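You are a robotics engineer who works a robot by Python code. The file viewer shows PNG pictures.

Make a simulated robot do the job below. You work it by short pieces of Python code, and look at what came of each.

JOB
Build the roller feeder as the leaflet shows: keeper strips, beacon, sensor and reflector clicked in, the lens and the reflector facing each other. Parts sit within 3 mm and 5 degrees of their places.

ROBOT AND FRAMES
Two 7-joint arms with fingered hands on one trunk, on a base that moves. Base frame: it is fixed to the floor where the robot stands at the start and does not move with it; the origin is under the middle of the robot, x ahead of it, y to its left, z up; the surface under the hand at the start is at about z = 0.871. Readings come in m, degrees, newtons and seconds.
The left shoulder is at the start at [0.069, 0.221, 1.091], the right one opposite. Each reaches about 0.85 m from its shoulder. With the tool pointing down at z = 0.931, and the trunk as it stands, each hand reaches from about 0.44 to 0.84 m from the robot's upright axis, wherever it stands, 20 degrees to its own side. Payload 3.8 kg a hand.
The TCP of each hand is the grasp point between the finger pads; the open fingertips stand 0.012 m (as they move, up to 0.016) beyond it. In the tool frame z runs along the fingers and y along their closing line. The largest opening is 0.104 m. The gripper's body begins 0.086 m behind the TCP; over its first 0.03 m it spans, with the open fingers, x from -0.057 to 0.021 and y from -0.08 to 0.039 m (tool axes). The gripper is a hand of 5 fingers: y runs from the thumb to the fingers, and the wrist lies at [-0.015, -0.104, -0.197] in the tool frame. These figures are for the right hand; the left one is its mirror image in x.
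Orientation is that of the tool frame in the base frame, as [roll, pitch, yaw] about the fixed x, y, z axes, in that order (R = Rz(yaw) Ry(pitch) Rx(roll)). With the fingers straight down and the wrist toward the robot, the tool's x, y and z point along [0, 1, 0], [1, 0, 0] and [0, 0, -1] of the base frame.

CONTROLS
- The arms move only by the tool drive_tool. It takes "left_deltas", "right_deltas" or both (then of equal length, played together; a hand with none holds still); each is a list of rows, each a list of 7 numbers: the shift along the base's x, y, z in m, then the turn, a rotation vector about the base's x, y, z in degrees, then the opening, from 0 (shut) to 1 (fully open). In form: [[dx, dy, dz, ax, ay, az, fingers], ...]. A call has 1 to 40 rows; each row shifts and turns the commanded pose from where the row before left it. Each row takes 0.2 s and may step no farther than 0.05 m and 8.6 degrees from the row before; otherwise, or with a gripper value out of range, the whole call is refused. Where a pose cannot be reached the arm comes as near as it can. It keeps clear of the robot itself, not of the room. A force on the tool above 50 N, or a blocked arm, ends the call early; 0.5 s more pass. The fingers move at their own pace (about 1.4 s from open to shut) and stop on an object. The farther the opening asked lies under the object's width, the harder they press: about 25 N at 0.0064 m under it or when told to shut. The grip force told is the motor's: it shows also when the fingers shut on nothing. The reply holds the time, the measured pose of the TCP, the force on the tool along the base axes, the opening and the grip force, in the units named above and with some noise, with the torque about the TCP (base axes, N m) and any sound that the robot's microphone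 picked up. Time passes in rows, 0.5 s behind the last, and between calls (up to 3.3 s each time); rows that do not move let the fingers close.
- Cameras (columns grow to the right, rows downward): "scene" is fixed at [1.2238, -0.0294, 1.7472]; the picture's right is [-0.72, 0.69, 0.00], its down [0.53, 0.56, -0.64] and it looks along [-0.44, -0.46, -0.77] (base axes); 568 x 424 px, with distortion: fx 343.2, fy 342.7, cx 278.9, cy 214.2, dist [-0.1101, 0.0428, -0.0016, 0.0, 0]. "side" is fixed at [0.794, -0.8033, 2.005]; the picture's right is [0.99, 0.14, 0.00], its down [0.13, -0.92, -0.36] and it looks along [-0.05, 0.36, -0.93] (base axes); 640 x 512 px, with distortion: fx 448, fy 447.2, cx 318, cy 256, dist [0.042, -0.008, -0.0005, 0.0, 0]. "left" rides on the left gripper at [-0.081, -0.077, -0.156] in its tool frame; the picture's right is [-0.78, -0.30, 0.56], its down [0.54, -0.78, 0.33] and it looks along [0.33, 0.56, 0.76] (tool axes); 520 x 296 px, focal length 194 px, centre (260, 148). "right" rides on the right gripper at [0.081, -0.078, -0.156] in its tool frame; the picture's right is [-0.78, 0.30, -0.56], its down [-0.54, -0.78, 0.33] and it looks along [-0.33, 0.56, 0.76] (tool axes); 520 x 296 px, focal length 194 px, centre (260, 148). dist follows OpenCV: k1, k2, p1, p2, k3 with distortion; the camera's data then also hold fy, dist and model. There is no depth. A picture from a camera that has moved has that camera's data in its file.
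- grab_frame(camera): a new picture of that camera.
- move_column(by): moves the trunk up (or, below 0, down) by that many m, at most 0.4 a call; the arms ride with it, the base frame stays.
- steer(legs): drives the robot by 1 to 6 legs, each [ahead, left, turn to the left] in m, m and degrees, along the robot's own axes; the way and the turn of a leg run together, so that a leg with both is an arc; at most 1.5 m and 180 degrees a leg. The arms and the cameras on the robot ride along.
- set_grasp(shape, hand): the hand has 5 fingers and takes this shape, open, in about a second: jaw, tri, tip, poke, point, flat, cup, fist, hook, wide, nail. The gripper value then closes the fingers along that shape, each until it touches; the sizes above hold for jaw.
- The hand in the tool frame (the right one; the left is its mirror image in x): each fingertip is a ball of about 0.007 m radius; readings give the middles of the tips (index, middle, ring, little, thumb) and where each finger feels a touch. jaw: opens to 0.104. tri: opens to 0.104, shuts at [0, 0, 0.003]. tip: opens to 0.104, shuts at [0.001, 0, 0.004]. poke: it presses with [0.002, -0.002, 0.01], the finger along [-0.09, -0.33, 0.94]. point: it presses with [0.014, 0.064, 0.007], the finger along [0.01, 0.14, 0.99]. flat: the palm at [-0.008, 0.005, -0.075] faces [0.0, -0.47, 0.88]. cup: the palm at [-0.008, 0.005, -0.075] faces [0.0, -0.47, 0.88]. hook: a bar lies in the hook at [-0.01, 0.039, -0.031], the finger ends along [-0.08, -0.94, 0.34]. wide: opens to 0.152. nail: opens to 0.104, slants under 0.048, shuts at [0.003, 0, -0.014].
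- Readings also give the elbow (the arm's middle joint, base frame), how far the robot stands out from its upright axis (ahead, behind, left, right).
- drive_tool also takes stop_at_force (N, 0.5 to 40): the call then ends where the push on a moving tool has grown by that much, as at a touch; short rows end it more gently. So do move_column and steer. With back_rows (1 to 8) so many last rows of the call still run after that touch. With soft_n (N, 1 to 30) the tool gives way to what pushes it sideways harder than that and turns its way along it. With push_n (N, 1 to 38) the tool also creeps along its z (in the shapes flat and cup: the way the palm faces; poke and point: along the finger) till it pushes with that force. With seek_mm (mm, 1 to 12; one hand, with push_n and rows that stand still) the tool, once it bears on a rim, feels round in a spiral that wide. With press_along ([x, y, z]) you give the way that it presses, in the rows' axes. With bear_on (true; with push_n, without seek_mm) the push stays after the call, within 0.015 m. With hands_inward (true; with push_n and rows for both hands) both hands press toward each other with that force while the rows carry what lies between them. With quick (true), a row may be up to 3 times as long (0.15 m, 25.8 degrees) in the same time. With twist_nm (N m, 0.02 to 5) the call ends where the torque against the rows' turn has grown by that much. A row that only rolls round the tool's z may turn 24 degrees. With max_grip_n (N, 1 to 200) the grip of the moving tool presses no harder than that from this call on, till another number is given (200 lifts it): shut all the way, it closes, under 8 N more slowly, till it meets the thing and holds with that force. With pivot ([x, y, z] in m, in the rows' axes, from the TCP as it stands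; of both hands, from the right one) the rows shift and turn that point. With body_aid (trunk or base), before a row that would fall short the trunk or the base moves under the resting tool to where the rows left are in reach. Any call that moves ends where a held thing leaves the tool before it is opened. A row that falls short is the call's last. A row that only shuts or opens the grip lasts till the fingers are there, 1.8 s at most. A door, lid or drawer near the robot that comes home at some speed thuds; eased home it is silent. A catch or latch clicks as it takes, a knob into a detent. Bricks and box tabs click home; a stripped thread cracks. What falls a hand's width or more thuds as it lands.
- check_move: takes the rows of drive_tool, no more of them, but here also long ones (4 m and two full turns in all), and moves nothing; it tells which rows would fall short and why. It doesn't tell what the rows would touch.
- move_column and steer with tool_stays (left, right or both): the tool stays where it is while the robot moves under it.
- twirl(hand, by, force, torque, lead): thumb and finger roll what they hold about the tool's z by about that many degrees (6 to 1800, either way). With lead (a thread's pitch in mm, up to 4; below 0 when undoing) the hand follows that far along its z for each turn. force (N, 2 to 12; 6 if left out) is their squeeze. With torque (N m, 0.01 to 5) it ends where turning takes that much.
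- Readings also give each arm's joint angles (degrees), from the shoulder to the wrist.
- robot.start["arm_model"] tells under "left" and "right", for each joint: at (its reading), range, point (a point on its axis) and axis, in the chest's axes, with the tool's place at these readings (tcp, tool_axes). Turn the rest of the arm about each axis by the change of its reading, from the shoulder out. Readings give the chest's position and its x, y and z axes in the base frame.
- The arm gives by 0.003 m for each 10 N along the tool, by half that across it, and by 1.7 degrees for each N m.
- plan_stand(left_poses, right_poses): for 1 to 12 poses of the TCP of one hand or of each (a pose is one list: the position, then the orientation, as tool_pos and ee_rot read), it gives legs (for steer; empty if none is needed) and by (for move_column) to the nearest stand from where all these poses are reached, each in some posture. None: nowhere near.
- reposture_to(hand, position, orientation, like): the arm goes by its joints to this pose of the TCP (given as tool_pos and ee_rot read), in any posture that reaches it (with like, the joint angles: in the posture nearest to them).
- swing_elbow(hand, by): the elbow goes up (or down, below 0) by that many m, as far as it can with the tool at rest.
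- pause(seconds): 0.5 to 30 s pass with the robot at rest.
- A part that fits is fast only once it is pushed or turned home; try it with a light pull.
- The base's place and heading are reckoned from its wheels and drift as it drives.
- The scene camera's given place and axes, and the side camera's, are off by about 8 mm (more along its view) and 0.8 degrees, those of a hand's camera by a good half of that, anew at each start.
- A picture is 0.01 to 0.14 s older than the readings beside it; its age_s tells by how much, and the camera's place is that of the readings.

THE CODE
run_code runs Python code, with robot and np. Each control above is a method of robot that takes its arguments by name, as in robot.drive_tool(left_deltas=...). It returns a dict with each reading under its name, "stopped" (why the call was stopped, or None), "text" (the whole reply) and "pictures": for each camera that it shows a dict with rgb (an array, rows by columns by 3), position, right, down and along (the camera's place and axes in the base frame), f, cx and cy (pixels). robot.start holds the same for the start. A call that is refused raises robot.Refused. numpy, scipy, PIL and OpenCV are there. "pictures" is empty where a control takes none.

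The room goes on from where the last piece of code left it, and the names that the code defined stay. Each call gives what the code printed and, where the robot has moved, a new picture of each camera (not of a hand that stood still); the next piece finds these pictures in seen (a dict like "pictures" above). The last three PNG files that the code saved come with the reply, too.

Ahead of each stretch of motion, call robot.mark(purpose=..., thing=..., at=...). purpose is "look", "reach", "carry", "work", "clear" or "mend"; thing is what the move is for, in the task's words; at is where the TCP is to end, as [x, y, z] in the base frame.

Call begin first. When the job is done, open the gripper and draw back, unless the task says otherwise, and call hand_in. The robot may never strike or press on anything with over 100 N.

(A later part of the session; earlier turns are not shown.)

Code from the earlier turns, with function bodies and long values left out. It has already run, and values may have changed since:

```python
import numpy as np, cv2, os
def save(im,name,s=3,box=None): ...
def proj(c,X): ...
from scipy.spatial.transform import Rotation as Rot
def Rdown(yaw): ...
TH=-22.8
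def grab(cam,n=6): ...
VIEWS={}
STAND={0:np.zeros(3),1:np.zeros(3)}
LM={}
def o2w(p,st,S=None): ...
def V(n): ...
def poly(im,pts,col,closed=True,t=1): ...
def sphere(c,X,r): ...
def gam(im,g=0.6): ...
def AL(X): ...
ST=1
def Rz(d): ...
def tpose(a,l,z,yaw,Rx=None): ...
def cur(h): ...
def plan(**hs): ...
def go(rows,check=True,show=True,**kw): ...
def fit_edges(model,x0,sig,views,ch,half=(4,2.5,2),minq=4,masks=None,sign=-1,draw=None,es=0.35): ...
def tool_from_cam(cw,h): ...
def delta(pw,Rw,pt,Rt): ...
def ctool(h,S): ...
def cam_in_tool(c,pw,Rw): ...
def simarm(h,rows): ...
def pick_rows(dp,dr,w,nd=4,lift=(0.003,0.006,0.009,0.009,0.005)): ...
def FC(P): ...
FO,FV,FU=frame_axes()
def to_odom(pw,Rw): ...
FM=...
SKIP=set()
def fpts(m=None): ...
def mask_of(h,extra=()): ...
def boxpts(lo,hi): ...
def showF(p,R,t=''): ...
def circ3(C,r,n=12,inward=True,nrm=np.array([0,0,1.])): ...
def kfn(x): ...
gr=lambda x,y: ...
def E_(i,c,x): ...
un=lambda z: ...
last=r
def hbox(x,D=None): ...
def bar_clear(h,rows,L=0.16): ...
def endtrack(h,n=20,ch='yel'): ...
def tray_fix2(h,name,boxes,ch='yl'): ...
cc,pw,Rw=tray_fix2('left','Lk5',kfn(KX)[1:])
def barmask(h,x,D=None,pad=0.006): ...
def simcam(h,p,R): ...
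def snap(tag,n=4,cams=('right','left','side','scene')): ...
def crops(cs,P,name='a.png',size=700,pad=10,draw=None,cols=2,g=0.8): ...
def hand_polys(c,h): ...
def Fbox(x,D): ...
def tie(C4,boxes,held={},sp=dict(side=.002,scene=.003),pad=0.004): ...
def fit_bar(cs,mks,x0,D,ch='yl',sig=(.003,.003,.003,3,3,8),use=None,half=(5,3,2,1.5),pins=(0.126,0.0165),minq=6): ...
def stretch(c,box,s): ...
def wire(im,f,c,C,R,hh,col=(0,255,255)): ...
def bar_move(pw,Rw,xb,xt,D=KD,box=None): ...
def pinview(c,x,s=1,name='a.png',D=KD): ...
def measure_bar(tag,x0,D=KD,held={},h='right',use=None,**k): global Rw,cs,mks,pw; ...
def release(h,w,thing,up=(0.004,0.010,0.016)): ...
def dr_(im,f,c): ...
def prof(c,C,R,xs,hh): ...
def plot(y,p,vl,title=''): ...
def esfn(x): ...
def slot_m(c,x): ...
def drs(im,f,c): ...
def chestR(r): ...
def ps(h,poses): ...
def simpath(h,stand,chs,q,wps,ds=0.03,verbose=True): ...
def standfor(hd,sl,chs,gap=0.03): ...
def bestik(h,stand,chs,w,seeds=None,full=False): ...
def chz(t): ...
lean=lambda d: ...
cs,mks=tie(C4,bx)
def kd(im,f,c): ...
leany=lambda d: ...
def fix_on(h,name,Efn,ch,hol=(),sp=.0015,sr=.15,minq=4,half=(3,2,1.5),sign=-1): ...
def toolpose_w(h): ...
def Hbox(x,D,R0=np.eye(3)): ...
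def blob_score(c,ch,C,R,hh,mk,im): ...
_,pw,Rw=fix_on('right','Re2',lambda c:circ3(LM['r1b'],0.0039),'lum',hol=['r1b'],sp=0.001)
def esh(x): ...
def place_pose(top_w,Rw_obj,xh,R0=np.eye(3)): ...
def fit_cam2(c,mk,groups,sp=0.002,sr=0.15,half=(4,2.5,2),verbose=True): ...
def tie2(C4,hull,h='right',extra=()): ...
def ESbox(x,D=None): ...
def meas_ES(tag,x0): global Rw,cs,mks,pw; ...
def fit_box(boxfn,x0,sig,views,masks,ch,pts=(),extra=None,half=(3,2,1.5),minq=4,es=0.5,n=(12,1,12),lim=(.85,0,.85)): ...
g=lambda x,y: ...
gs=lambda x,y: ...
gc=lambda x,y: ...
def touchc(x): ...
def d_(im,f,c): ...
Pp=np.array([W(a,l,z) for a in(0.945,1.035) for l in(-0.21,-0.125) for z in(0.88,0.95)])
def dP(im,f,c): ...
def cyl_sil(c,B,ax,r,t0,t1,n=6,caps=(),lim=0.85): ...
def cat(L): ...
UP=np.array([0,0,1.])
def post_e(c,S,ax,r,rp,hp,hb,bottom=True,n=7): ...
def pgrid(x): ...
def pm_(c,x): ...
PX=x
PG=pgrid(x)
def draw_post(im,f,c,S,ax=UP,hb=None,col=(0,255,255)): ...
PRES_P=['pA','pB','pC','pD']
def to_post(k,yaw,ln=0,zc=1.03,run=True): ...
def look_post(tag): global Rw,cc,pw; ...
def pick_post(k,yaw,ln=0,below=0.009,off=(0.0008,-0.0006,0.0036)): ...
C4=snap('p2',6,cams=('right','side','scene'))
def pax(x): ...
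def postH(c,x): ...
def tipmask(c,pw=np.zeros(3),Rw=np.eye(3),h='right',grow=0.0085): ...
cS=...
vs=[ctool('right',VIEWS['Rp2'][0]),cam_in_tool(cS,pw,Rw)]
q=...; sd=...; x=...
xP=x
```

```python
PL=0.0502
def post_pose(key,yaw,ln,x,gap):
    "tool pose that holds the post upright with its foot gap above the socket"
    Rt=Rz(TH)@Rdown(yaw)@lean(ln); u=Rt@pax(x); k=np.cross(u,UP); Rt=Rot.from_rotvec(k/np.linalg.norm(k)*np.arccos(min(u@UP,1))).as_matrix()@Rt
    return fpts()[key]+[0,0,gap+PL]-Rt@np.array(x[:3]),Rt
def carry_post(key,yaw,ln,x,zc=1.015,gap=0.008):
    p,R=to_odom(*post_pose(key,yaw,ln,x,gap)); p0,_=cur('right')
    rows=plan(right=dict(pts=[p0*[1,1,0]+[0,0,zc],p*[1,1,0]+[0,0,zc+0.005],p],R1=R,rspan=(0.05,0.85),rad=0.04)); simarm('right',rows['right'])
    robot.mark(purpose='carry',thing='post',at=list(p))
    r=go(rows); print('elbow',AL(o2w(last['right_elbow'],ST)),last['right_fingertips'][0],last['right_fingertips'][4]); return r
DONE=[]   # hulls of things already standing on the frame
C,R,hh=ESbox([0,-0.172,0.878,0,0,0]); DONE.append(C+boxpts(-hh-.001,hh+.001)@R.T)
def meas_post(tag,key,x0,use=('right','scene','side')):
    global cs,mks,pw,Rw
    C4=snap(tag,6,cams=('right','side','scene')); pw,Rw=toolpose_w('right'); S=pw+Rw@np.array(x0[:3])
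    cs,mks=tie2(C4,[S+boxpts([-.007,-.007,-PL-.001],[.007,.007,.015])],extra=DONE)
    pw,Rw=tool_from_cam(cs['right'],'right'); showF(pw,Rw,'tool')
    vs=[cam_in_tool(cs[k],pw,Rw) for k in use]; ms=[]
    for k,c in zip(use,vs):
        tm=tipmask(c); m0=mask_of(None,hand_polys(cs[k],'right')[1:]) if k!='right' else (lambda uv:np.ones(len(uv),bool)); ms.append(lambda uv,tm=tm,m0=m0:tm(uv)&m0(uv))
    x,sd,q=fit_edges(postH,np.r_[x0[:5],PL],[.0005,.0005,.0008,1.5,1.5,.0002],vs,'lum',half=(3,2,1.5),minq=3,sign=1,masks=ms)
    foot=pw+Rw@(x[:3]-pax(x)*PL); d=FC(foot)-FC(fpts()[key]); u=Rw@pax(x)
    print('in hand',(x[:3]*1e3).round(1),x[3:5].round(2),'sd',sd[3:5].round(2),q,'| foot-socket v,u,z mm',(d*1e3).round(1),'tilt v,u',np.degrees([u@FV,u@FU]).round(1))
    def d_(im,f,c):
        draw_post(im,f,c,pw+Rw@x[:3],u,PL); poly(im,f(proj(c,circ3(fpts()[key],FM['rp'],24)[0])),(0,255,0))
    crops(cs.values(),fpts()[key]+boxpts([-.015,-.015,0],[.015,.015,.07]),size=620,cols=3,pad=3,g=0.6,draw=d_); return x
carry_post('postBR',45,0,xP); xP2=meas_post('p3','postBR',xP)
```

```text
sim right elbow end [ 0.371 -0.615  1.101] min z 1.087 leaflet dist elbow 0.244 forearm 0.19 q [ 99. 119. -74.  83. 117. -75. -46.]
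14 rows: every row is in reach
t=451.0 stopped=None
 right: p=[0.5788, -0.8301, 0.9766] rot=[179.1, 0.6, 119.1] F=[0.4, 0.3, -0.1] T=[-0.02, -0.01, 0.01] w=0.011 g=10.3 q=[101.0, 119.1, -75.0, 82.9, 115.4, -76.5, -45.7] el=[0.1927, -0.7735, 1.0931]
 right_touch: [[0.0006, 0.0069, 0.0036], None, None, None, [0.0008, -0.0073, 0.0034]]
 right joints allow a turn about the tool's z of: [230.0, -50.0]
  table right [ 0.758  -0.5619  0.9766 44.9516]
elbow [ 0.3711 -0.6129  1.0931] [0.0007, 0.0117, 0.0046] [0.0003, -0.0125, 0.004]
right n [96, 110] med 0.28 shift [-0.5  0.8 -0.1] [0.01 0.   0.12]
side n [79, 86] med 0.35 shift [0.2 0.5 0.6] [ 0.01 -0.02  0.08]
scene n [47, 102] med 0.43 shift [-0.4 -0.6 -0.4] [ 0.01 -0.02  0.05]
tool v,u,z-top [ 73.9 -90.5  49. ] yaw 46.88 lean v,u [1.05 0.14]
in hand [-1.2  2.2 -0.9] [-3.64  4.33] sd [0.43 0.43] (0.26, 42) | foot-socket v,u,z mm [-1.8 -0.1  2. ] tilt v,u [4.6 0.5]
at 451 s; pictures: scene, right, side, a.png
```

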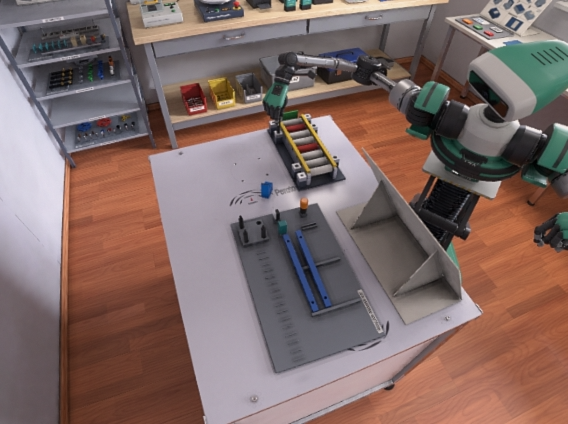

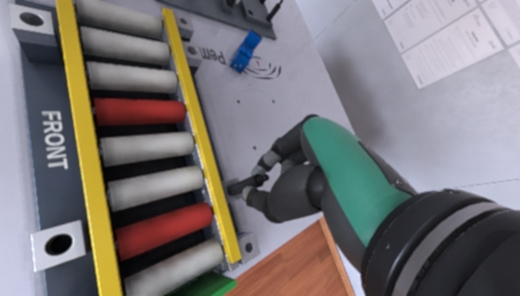

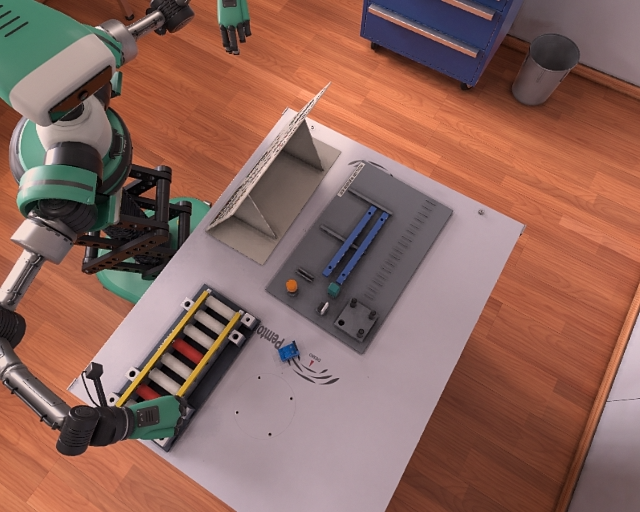

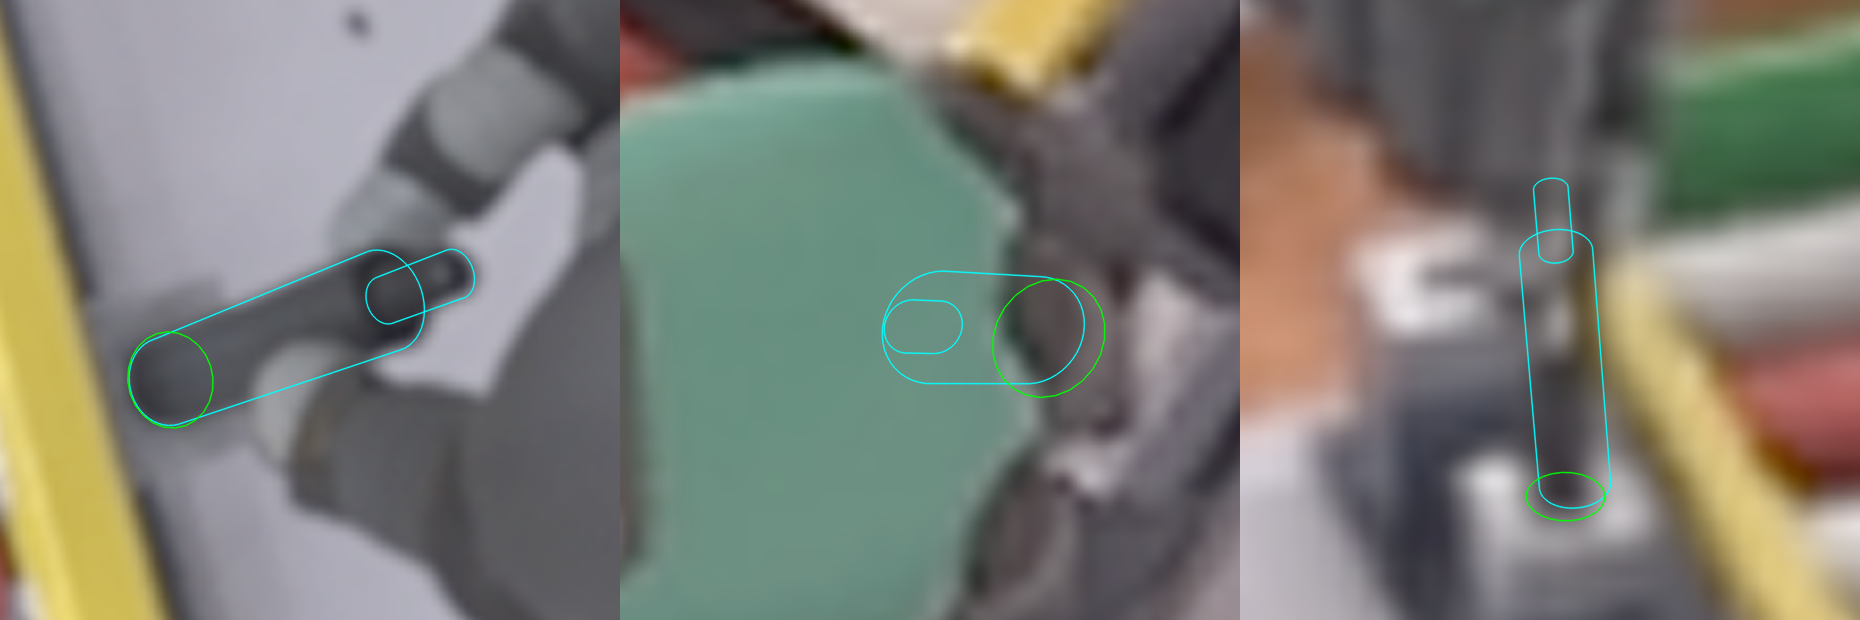

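```python
def postH2(c,x):
    ax=pax(x); S=np.array(x[:3]); return cat([cyl_sil(c,S,ax,PX[5],-0.040,0,10,caps=[(0,1,(-1.2,1.2))],lim=.95),cyl_sil(c,S,ax,PX[6],0.5*PX[7],PX[7],2,caps=[(PX[7],1,(-.5,0,.5))],lim=.7)])
def recheck_post(name,key,x0,draw=True):
    c=ctool('right',VIEWS[name][0])
    x,sd,q=fit_edges(postH2,x0[:5],[.0002,.0002,.0003,1,1],[c],'lum',half=(2,1.5),minq=2.5,sign=1,masks=[tipmask(c)])
    foot=pw+Rw@(x[:3]-pax(x)*PL); d=FC(foot)-FC(fpts()[key]); u=Rw@pax(x)
    print('in hand',(x[:3]*1e3).round(1),x[3:5].round(2),q,'| foot-socket v,u,z mm',(d*1e3).round(1),'tilt v,u',np.degrees([u@FV,u@FU]).round(1))
    def d_(im,f,c):
        draw_post(im,f,c,pw+Rw@x[:3],u,PL); poly(im,f(proj(c,circ3(fpts()[key],FM['rp'],24)[0])),(0,255,0))
    if draw: crops([cs['right'],cs['scene']],fpts()[key]+boxpts([-.015,-.015,0],[.015,.015,.07]),size=700,cols=2,pad=3,g=0.6,draw=d_)
    return x
xP2=recheck_post('Rp3','postBR',xP)
```

```text
in hand [ 1.3 -0.1 -6.3] [-0.57  1.38] (0.07, 14) | foot-socket v,u,z mm [-1.6 -0.1  7.1] tilt v,u [0.3 0.5]
at 451 s; pictures: a.png
```

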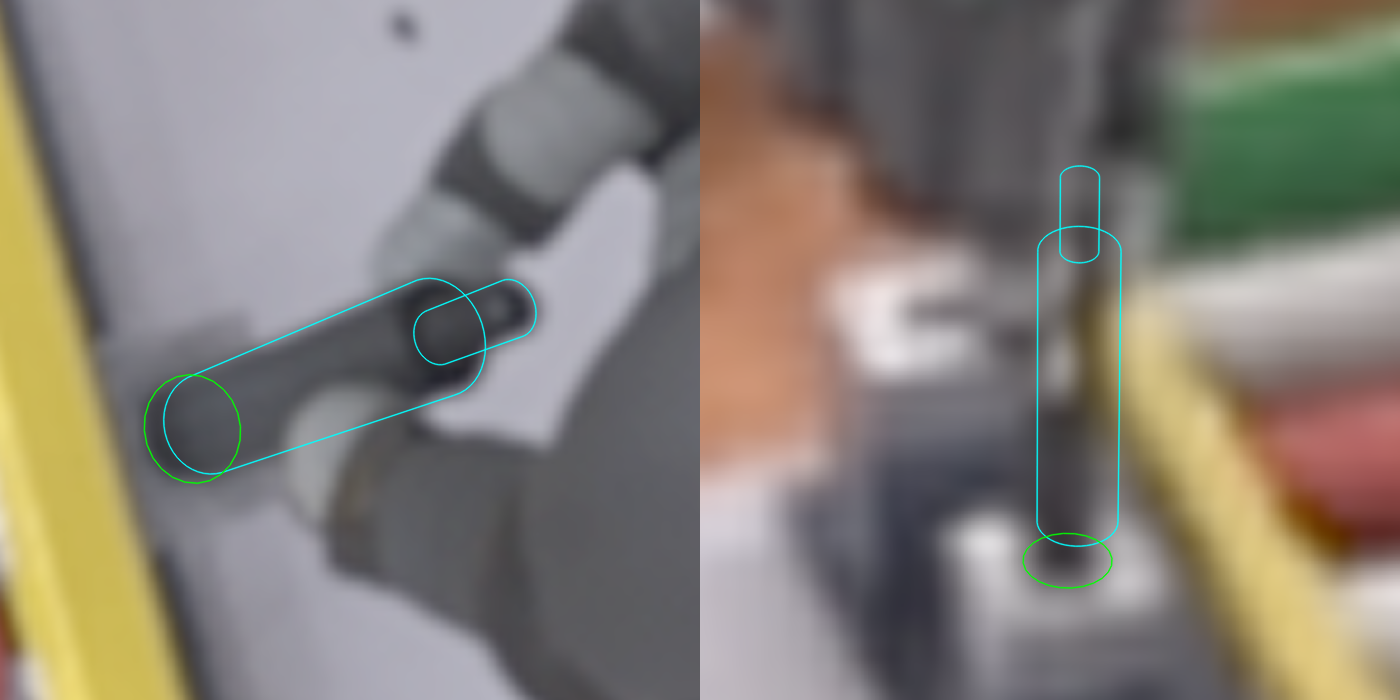

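```python
def insert(d_vu,thing,rows_z,force=3,dr=(0,0,0)):
    Q=Rz(-np.degrees(STAND[ST][2])); s=Q@(d_vu[0]*FV+d_vu[1]*FU); z0=cur('right')[0][2]
    rows=[[s[0],s[1],-0.001,*dr,0]]+[[0,0,-z,0,0,0,0] for z in rows_z]
    robot.mark(purpose='carry',thing=thing,at=list(cur('right')[0]+s-[0,0,sum(rows_z)]))
    r=go({'right':rows},check=False,stop_at_force=force); dz=z0-cur('right')[0][2]; print('down',round(dz,4),last['right_fingertips'][0],last['right_fingertips'][4]); return dz
dz=insert((0.0011,0.0001),'post',[0.002]*5+[0.003]*7)
VIEWS['Rp4']=(grab('right',5),'right',ST); save(gam(V('Rp4')['rgb']),'a.png',7,(180,130,300,230))
```

```text
t=453.7 stopped=stopped in row 11 (right hand): the force on the tool changed by as much as was asked; the commanded pose now lies on the row's line, as far along as the tool got
 right: p=[0.58, -0.8293, 0.9597] rot=[179.1, 0.6, 119.1] F=[0.2, 0.2, 1.6] T=[0.0, 0.0, -0.03] w=0.0111 g=10.2 q=[101.2, 119.6, -78.1, 83.6, 115.9, -73.9, -46.8] el=[0.1928, -0.7727, 1.095]
 right_touch: [[0.0016, 0.006, 0.0022], None, None, None, [0.0015, -0.0075, 0.0026]]
 right joints allow a turn about the tool's z of: [230.0, -60.0]
 stopped in row 11 (right hand): the force on the tool changed by as much as was asked; the commanded pose now lies on the row's line, as far along as the tool got
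  table right [ 0.7589 -0.5608  0.9597 44.9516]
down 0.0169 [0.0007, 0.0117, 0.0046] [0.0003, -0.0125, 0.004]
at 454 s; pictures: scene, right, side, a.png
```

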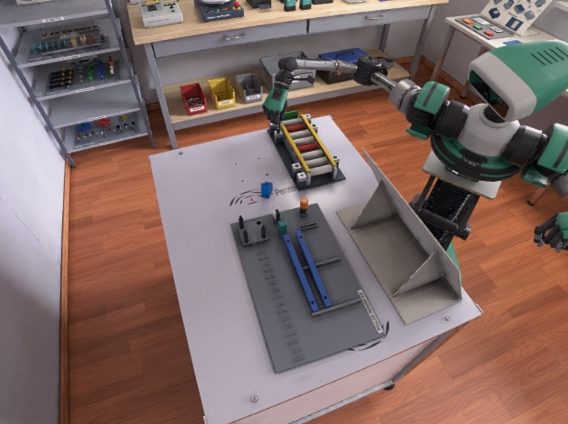

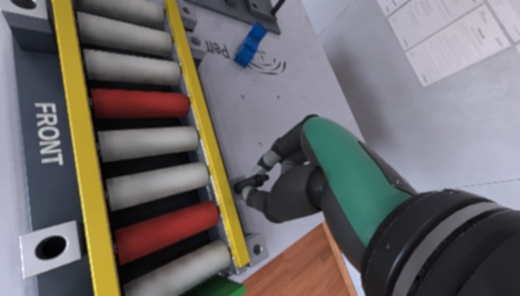

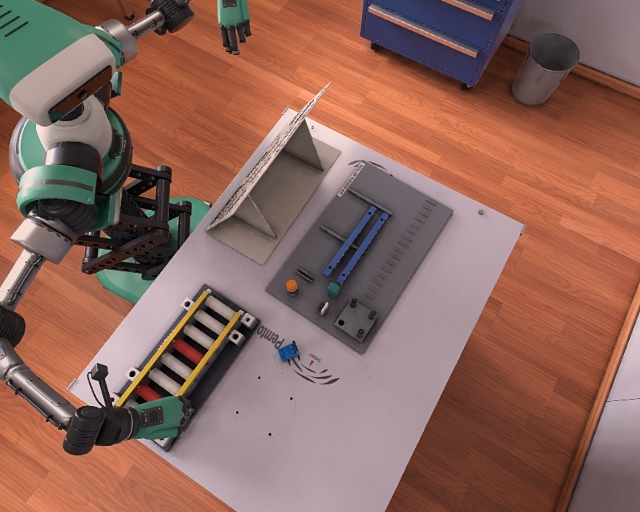

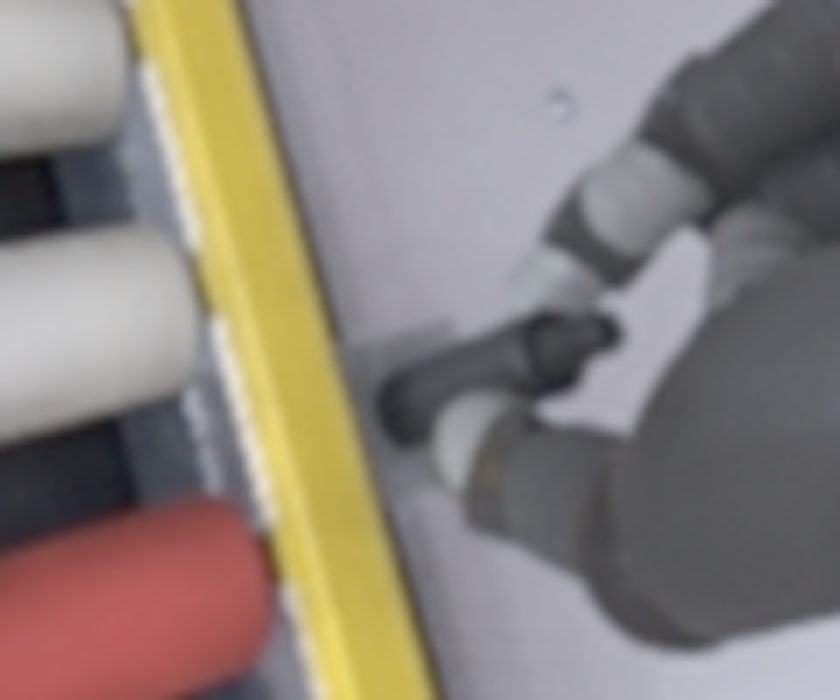

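```python
def post_done(key):
    SKIP.add(key); DONE.append(fpts()[key]+boxpts([-.007,-.007,0],[.007,.007,.055]))
release('right',0.24,'post',up=(0.005,0.012,0.020)); post_done('postBR')
r=to_post('pC',35,zc=1.015); look_post('p5')
```

```text
t=455.7 stopped=None
 right joints allow a turn about the tool's z of: [220.0, -50.0]
 sim right elbow end [ 0.603 -0.356  1.084] min z 1.084 leaflet dist elbow 0.197 forearm 0.15 q [ 99.  47. -64.  46.  73. -68.  -3.]
15 rows: every row is in reach
t=459.2 stopped=None
 right: p=[0.894, -0.4786, 0.9639] rot=[-179.9, -0.1, 109.3] F=[-0.4, 1.0, 0.3] T=[0.0, -0.02, 0.01] w=0.0258 g=0.1 q=[98.2, 46.6, -62.5, 46.7, 72.4, -68.6, -2.8] el=[0.4868, -0.5924, 1.0828]
 right joints allow a turn about the tool's z of: [70.0, -20.0]
  table right [ 0.9653 -0.1377  0.9639 35.1423]
elbow [ 0.6046 -0.3584  1.0828] [0.0001, 0.02, 0.0043] [0.0001, -0.0196, 0.0032]
n 32 med 0.31 shift [ 0.4  1.3 -1.9] [ 0.   -0.03 -0.01]
vis a,l,z [ 0.9644 -0.1371  0.9608] yaw 35.05 lean a,l [-0.02 -0.13]
   read [ 0.9653 -0.1377  0.9639 35.1423]
at 459 s; pictures: scene, right, side, a.png
```

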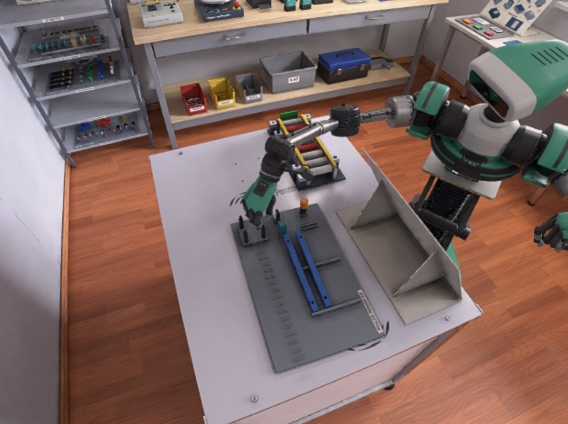

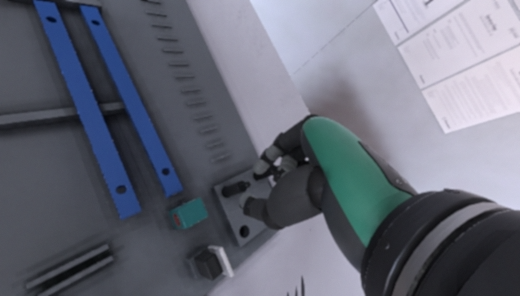

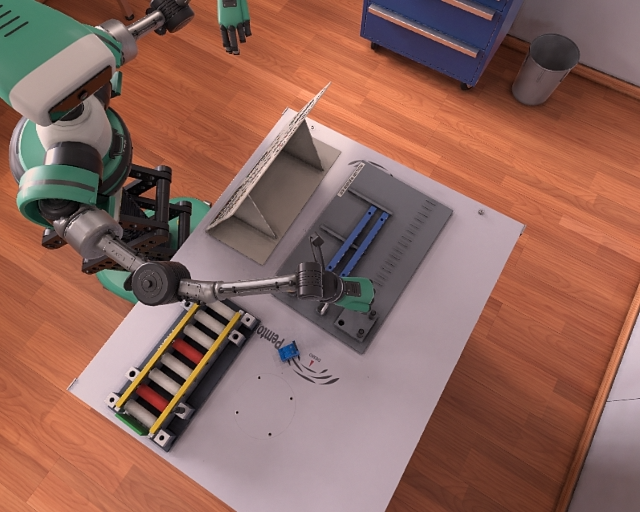

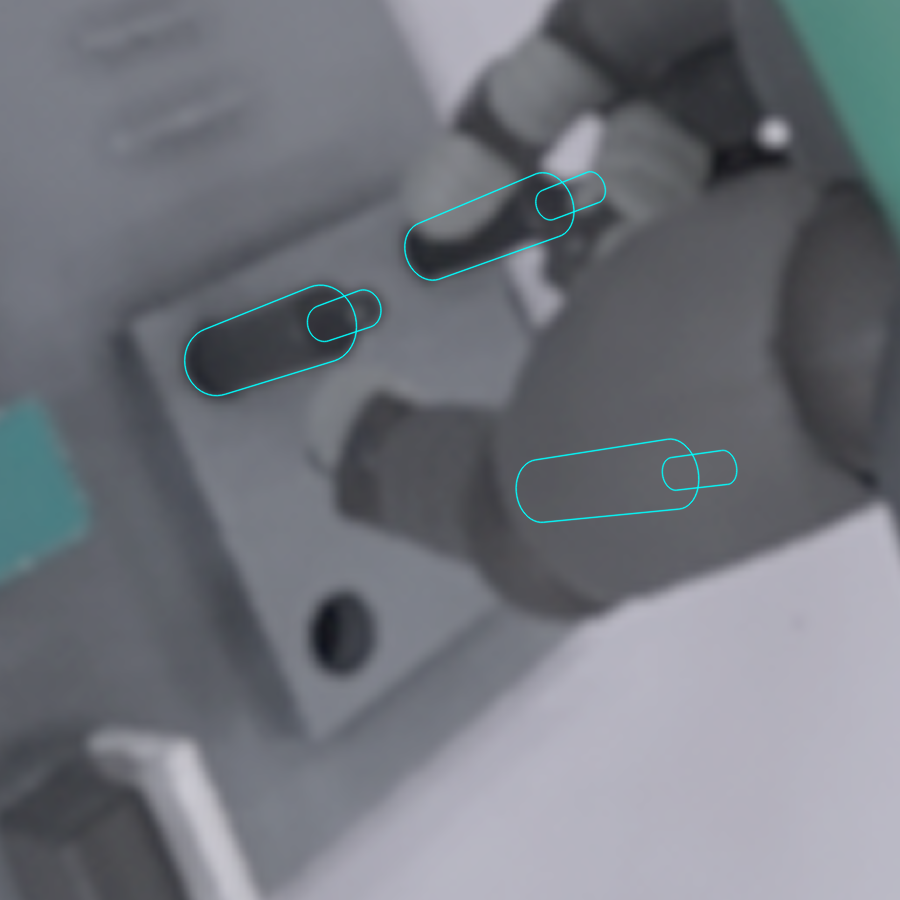

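```python
def look_post(tag,new=True):
    global cc,pw,Rw
    if new: VIEWS['R'+tag]=(grab('right',6),'right',ST)
    cc,pw,Rw=fix_on('right','R'+tag,lambda c:cat([post_e(c,PG[k],UP,PX[5],PX[6],PX[7],PX[4]-PX[8]) for k in PRES_P]) if PRES_P else circ3(LM['r2b'],0.0039,inward=False),'lum',sign=1,minq=3,half=(5,3,2),sp=0.002,hol=['r1a','r1b','r2a','r2b'])
    crops([cc],Pp,size=700,cols=1,pad=10,draw=lambda im,f,c:[draw_post(im,f,c,PG[k]) for k in PRES_P],g=0.6,name='b.png')
def inhand_post(tag,ln=0):
    look_post(tag); S=grab('scene',6); c=dict(V('scene'),rgb=S['rgb'],f32=S['f32']); c=dict(cS,rgb=S['rgb'],f32=S['f32'])
    vs=[ctool('right',VIEWS['R'+tag][0]),cam_in_tool(c,pw,Rw)]; u=Rw.T@UP
    x0=np.array([0.0009,-0.0003,0.0036,0,0,PL]); x0[:3]+=u*0.0095; x0[3:5]=np.degrees(np.arctan(u[:2]/-u[2]))
    x,sd,q=fit_edges(postH,x0,[.0005,.0004,.001,2.5,2.5,.0003],vs,'lum',half=(4,3,2,1.5),minq=2,sign=1,masks=[tipmask(c) for c in vs])
    print('post in hand',(x[:3]*1e3).round(1),x[3:5].round(2),x[5].round(4),sd.round(4),q)
    crops(vs,boxpts([-.012,-.012,-.02],[.012,.012,.055]),size=700,cols=2,pad=3,g=0.6,draw=lambda im,f,c:draw_post(im,f,c,x[:3],pax(x),x[5])); return x
look_post('p5',False); pick_post('pC',35); xP=inhand_post('p6')
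```

```text
Rp5 holes [('r1a', [3.4, 2.7]), ('r1b', [2.6, 0.2]), ('r2a', [2.6, 2.2]), ('r2b', [1.9, 1.0])]
n 32 med 0.41 shift [-1.5  1.2  1.1] [ 0.06 -0.03  0.1 ]
vis a,l,z [ 0.9626 -0.1369  0.9637] yaw 35.16 lean a,l [-0.04 -0.07]
   read [ 0.9653 -0.1377  0.9639 35.1423]
[ 0.0024 -0.0005 -0.0367] [ 0.0584 -0.0599 -0.1585]
t=462.8 stopped=None
 right: p=[0.8956, -0.479, 0.9601] rot=[180.0, -0.1, 109.3] F=[-0.6, -0.4, 0.1] T=[-0.02, -0.04, -0.02] w=0.012 g=9.6 q=[99.2, 46.4, -64.5, 45.7, 73.8, -67.7, -3.1] el=[0.4876, -0.5906, 1.0832]
 right_touch: [[0.0009, 0.0073, 0.0028], None, None, None, [-0.0001, -0.0074, 0.003]]
 right joints allow a turn about the tool's z of: [70.0, -20.0]
  table right [ 0.9669 -0.1377  0.9601 35.1422]
[0.0001, 0.0119, 0.0038] [0.0001, -0.0121, 0.0014]
Rp6 holes [('r1a', [0.3, -0.3]), ('r1b', [0.6, -0.8]), ('r2a', [0.3, -0.4]), ('r2b', [0.6, -0.1])]
n 6 med 0.91 shift [ 0.5  0.4 -3. ] [ 0.25 -0.    0.08]
vis a,l,z [ 0.9655 -0.1353  0.9588] yaw 35.23 lean a,l [-0.13  0.24]
   read [ 0.9669 -0.1377  0.9601 35.1422]
post in hand [ 0.5  0.3 -7.2] [-0.73  2.92] 0.0502 [0.0003 0.0003 0.0006 0.4227 0.4918 0.0003] (0.22, 44)
at 463 s; pictures: scene, right, side, b.png, a.png
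```

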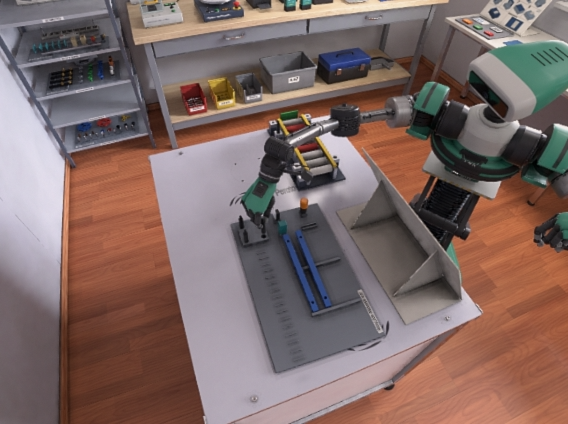

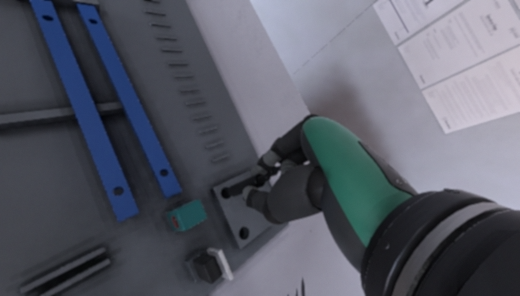

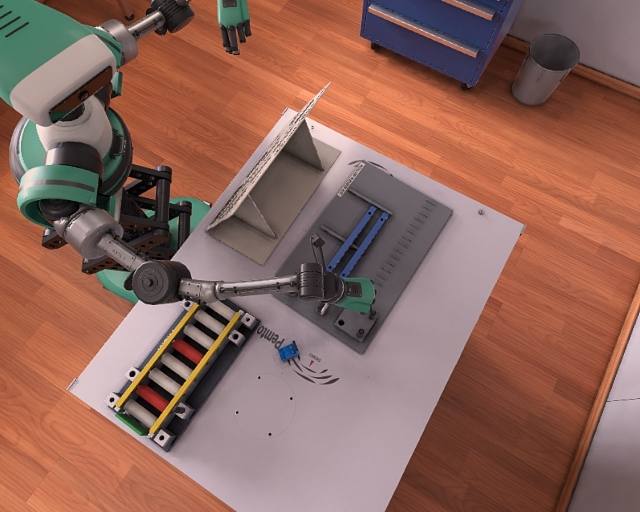

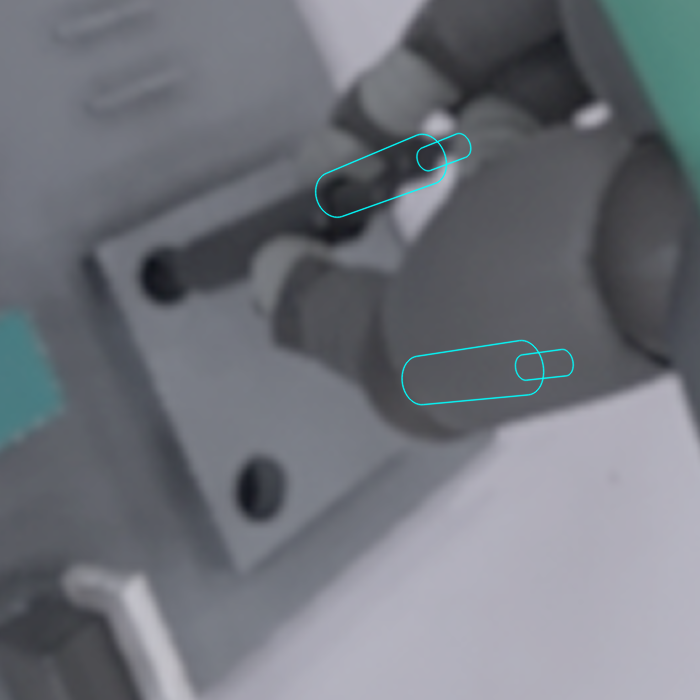

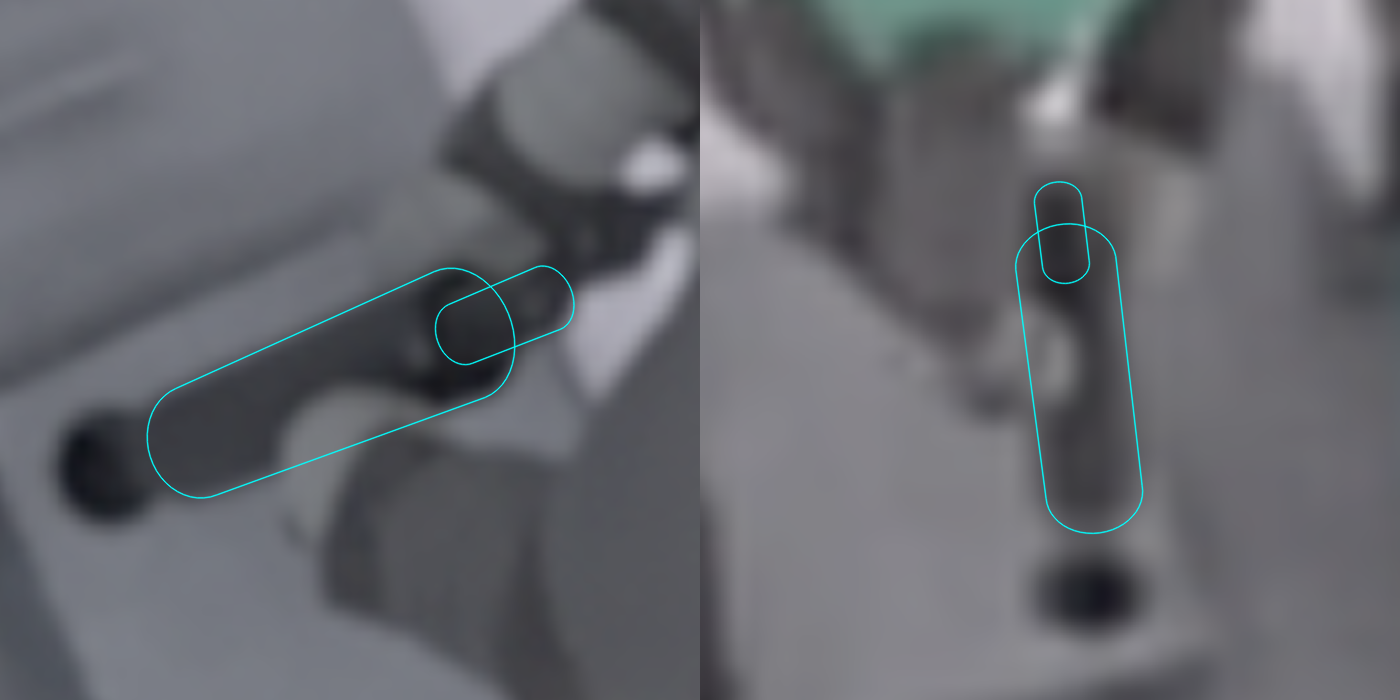

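```python
def meas_post(tag,key,x0):
    global cs,mks,pw,Rw
    C4=snap(tag,6,cams=('right','scene')); pw,Rw=toolpose_w('right'); S=pw+Rw@np.array(x0[:3])
    cs,mks=tie2(C4,[S+boxpts([-.007,-.007,-PL-.001],[.007,.007,.015])],extra=DONE)
    pw,Rw=tool_from_cam(cs['right'],'right'); showF(pw,Rw,'tool'); return recheck_post('R'+tag,key,x0)
carry_post('postBL',45,0,xP); xP2=meas_post('p7','postBL',xP)
```

```text
sim right elbow end [ 0.405 -0.604  1.113] min z 1.086 leaflet dist elbow 0.195 forearm 0.15 q [ 91. 113. -68. 109. 106. -60. -14.]
11 rows: every row is in reach
t=465.5 stopped=None
 right: p=[0.6381, -0.6388, 0.9764] rot=[177.0, 0.6, 118.7] F=[-0.5, 0.7, -1.8] T=[0.03, -0.01, 0.02] w=0.012 g=9.7 q=[92.0, 113.1, -68.6, 109.5, 105.5, -60.4, -12.8] el=[0.225, -0.7767, 1.107]
 right_touch: [[0.0007, 0.0065, 0.0032], None, None, None, [-0.001, -0.0068, 0.0032]]
 right joints allow a turn about the tool's z of: [100.0, -90.0]
  table right [ 0.7628 -0.3617  0.9764 44.5736]
elbow [ 0.403  -0.6072  1.107 ] [0.0001, 0.0119, 0.0038] [0.0001, -0.0121, 0.0014]
right n [41, 44] med 0.24 shift [-0.6  0.5 -0.2] [-0.03 -0.01  0.09]
scene n [32, 37] med 0.34 shift [-0.  -0.4 -0.3] [-0.   -0.01  0.  ]
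tool v,u,z-top [ 72.2 110.8  48.8] yaw 46.54 lean v,u [2.52 1.57]
in hand [ 0.5  0.3 -7.2] [-0.99  3.04] (0.05, 13) | foot-socket v,u,z mm [-2.6  1.1  7.8] tilt v,u [ 0.3 -0. ]
at 465 s; pictures: scene, right, side, a.png
```

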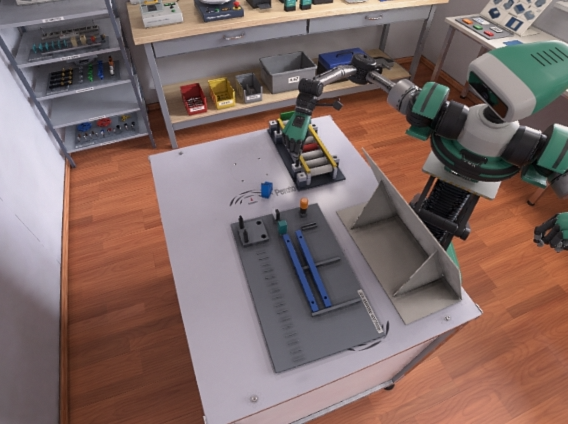

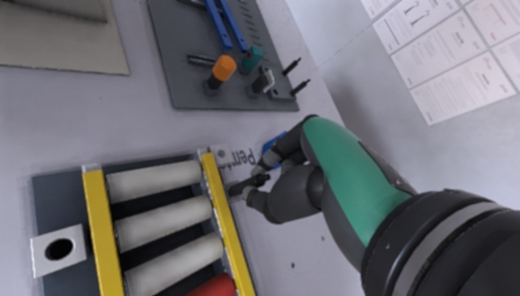

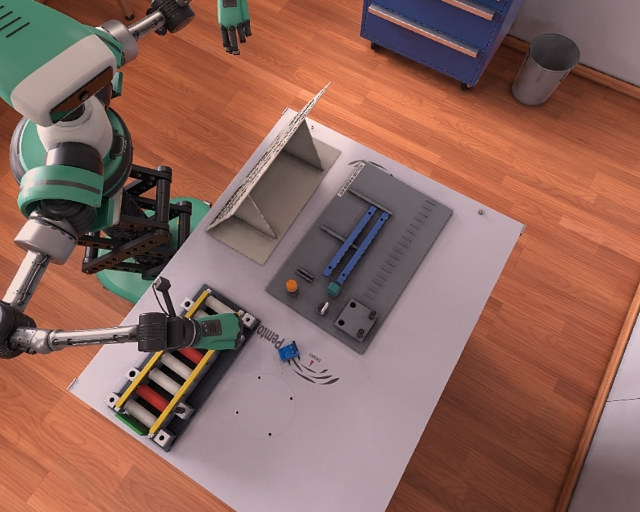

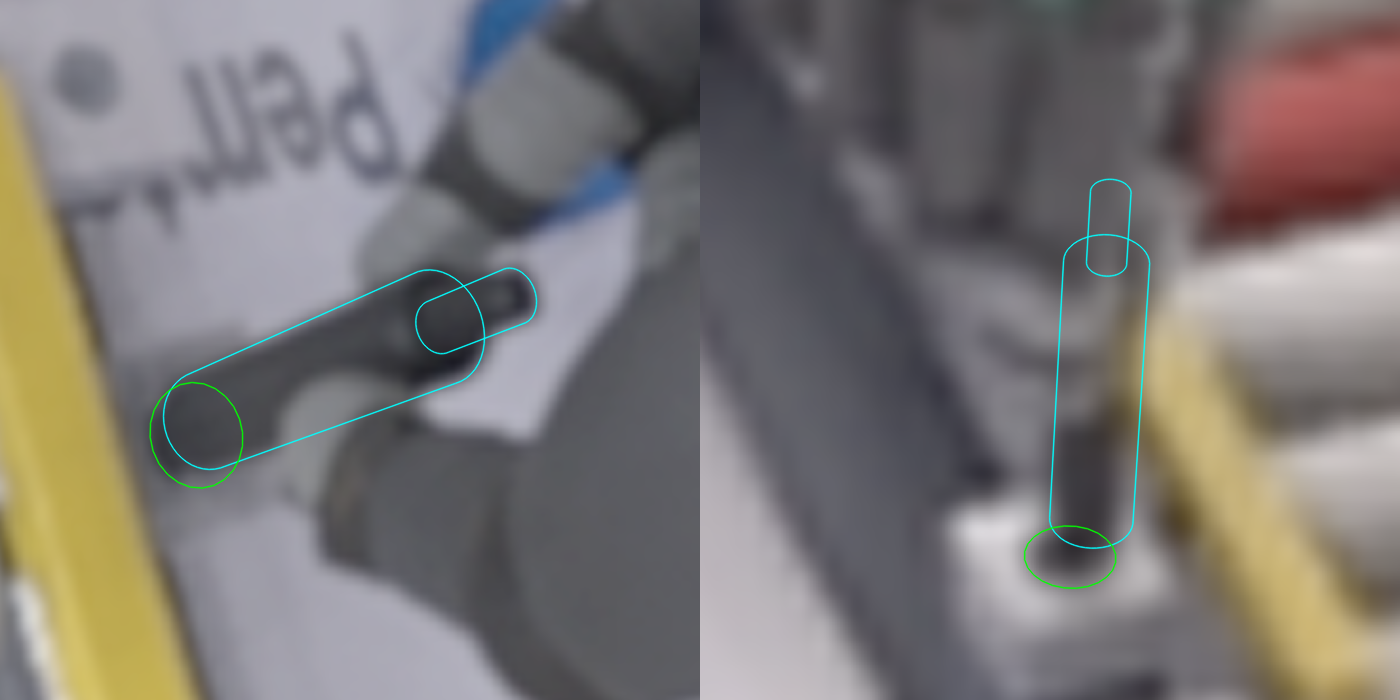

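```python
dz=insert((0.0022,-0.0011),'post',[0.002]*5+[0.003]*5)
VIEWS['Rp8']=(grab('right',5),'right',ST); save(gam(V('Rp8')['rgb']),'a.png',6,(180,130,300,230))
```

```text
t=468.2 stopped=stopped in row 11 (right hand): the force on the tool changed by as much as was asked; the commanded pose now lies on the row's line, as far along as the tool got
 right: p=[0.6402, -0.64, 0.9566] rot=[177.2, 0.6, 118.7] F=[-0.8, -0.7, 0.4] T=[0.0, 0.01, -0.03] w=0.0125 g=10.4 q=[90.9, 113.3, -71.1, 109.6, 105.3, -57.1, -13.8] el=[0.228, -0.7743, 1.1077]
 right_touch: [[0.0012, 0.0071, 0.0031], None, None, None, [-0.0005, -0.0069, 0.0033]]
 right joints allow a turn about the tool's z of: [100.0, -100.0]
 stopped in row 11 (right hand): the force on the tool changed by as much as was asked; the commanded pose now lies on the row's line, as far along as the tool got
  table right [ 0.7652 -0.3623  0.9566 44.5715]
down 0.0198 [0.0007, 0.0107, 0.003] [0.0001, -0.0121, 0.0014]
at 468 s; pictures: scene, right, side, a.png
```

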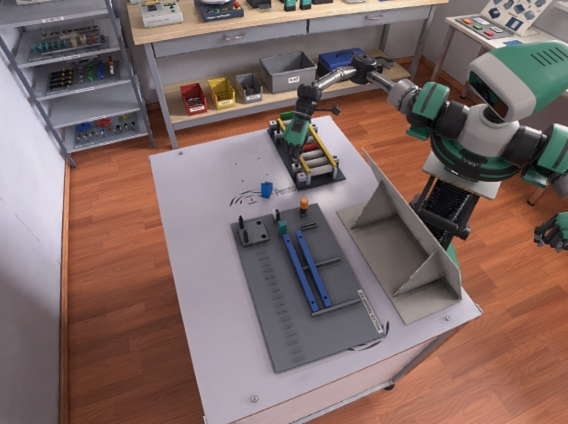

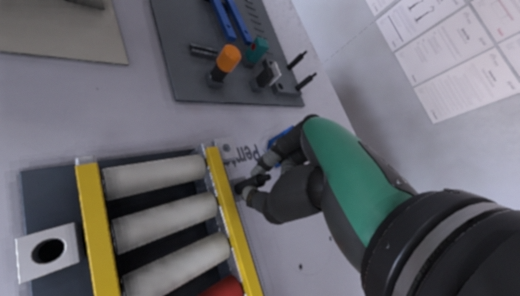

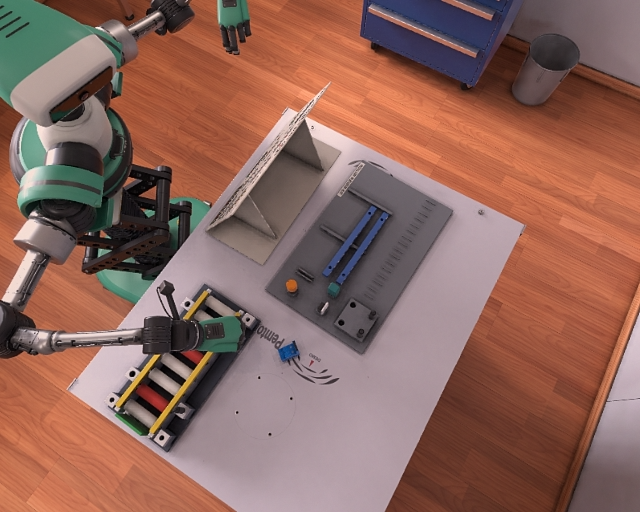

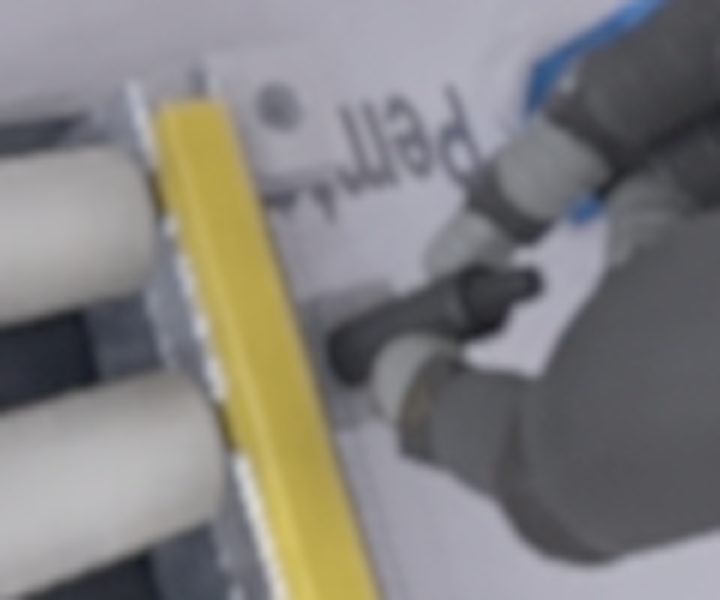

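```python
release('right',0.24,'post',up=(0.005,0.012,0.022)); post_done('postBL')
r=to_post('pA',15,ln=3,zc=1.015); look_post('p9')
```

```text
t=470.3 stopped=None
 right joints allow a turn about the tool's z of: [90.0, -90.0]
 sim right elbow end [ 0.604 -0.34   1.087] min z 1.079 leaflet dist elbow 0.181 forearm 0.155 q [100.  43. -59.  34.  58. -65.   9.]
11 rows: every row is in reach
t=472.9 stopped=None
 right: p=[0.9268, -0.5465, 0.9632] rot=[177.2, -0.1, 89.3] F=[-0.3, 0.6, -0.6] T=[0.01, -0.01, -0.03] w=0.0256 g=0.1 q=[100.1, 43.9, -60.3, 35.5, 59.8, -64.8, 9.2] el=[0.4891, -0.579, 1.0857]
 right joints allow a turn about the tool's z of: [40.0, -10.0]
  table right [ 1.0153 -0.1941  0.9632 15.1373]
elbow [ 0.6031 -0.3449  1.0857] [0.0001, 0.0186, 0.0045] [-0.0001, -0.02, 0.0027]
Rp9 holes [('r2b', [0.8, -0.2])]
n 52 med 0.33 shift [-0.4  0.4  0.1] [-0.05 -0.05  0.09]
vis a,l,z [ 1.0149 -0.1918  0.9645] yaw 15.26 lean a,l [2.79 1.  ]
   read [ 1.0153 -0.1941  0.9632 15.1373]
at 473 s; pictures: scene, right, side, b.png
```

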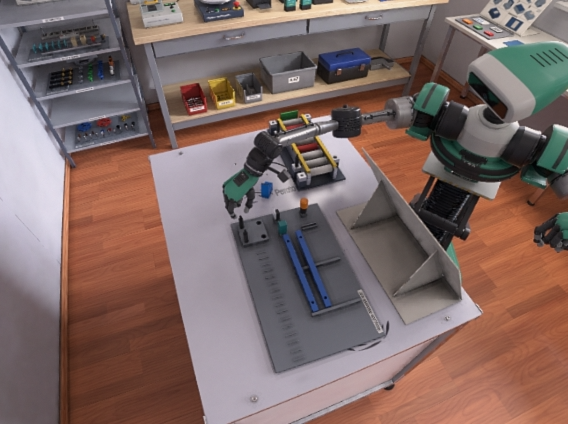

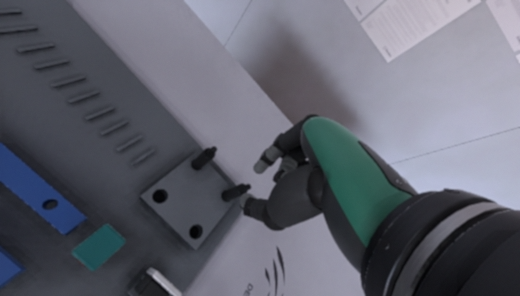

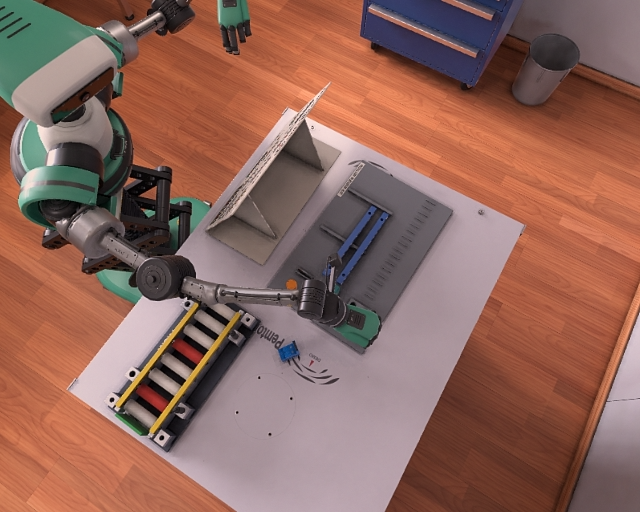

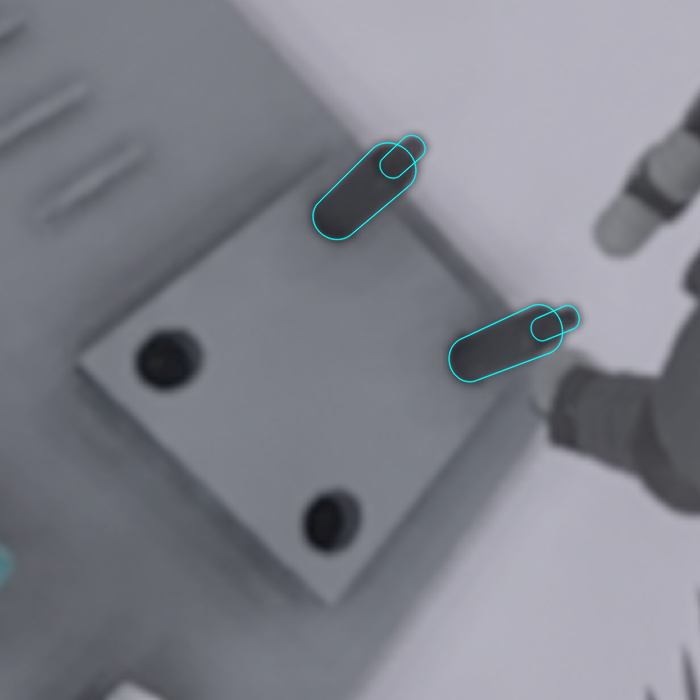

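```python
pick_post('pA',15,3); xP=inhand_post('p10')
```

```text
[ 0.0012 -0.0031 -0.0374] [-0.2277 -0.0451 -0.2695]
t=476.8 stopped=None
 right: p=[0.9301, -0.5489, 0.9603] rot=[176.9, -0.1, 88.9] F=[0.8, -0.1, -0.2] T=[0.01, -0.01, -0.01] w=0.0112 g=10.2 q=[99.3, 43.9, -59.1, 35.5, 58.7, -64.3, 9.3] el=[0.4929, -0.5762, 1.0839]
 right_touch: [[0.0011, 0.0042, 0.0028], None, None, None, [0.0023, -0.0079, 0.0026]]
 right joints allow a turn about the tool's z of: [40.0, -10.0]
  table right [ 1.0192 -0.1955  0.9603 14.7368]
[0.0011, 0.0107, 0.0042] [-0.0005, -0.0128, 0.0017]
Rp10 holes [('r2b', [3.3, -1.5])]
n 26 med 0.41 shift [-1.5  0.2  0.8] [-0.01 -0.01  0.08]
vis a,l,z [ 1.0174 -0.195   0.9609] yaw 14.81 lean a,l [3.16 0.86]
   read [ 1.0192 -0.1955  0.9603 14.7368]
post in hand [ 1.4 -0.3 -5.3] [-0.62  3.48] 0.0502 [0.0002 0.0002 0.0004 0.3317 0.3584 0.0003] (0.11, 50)
at 477 s; pictures: scene, right, side, b.png, a.png
```

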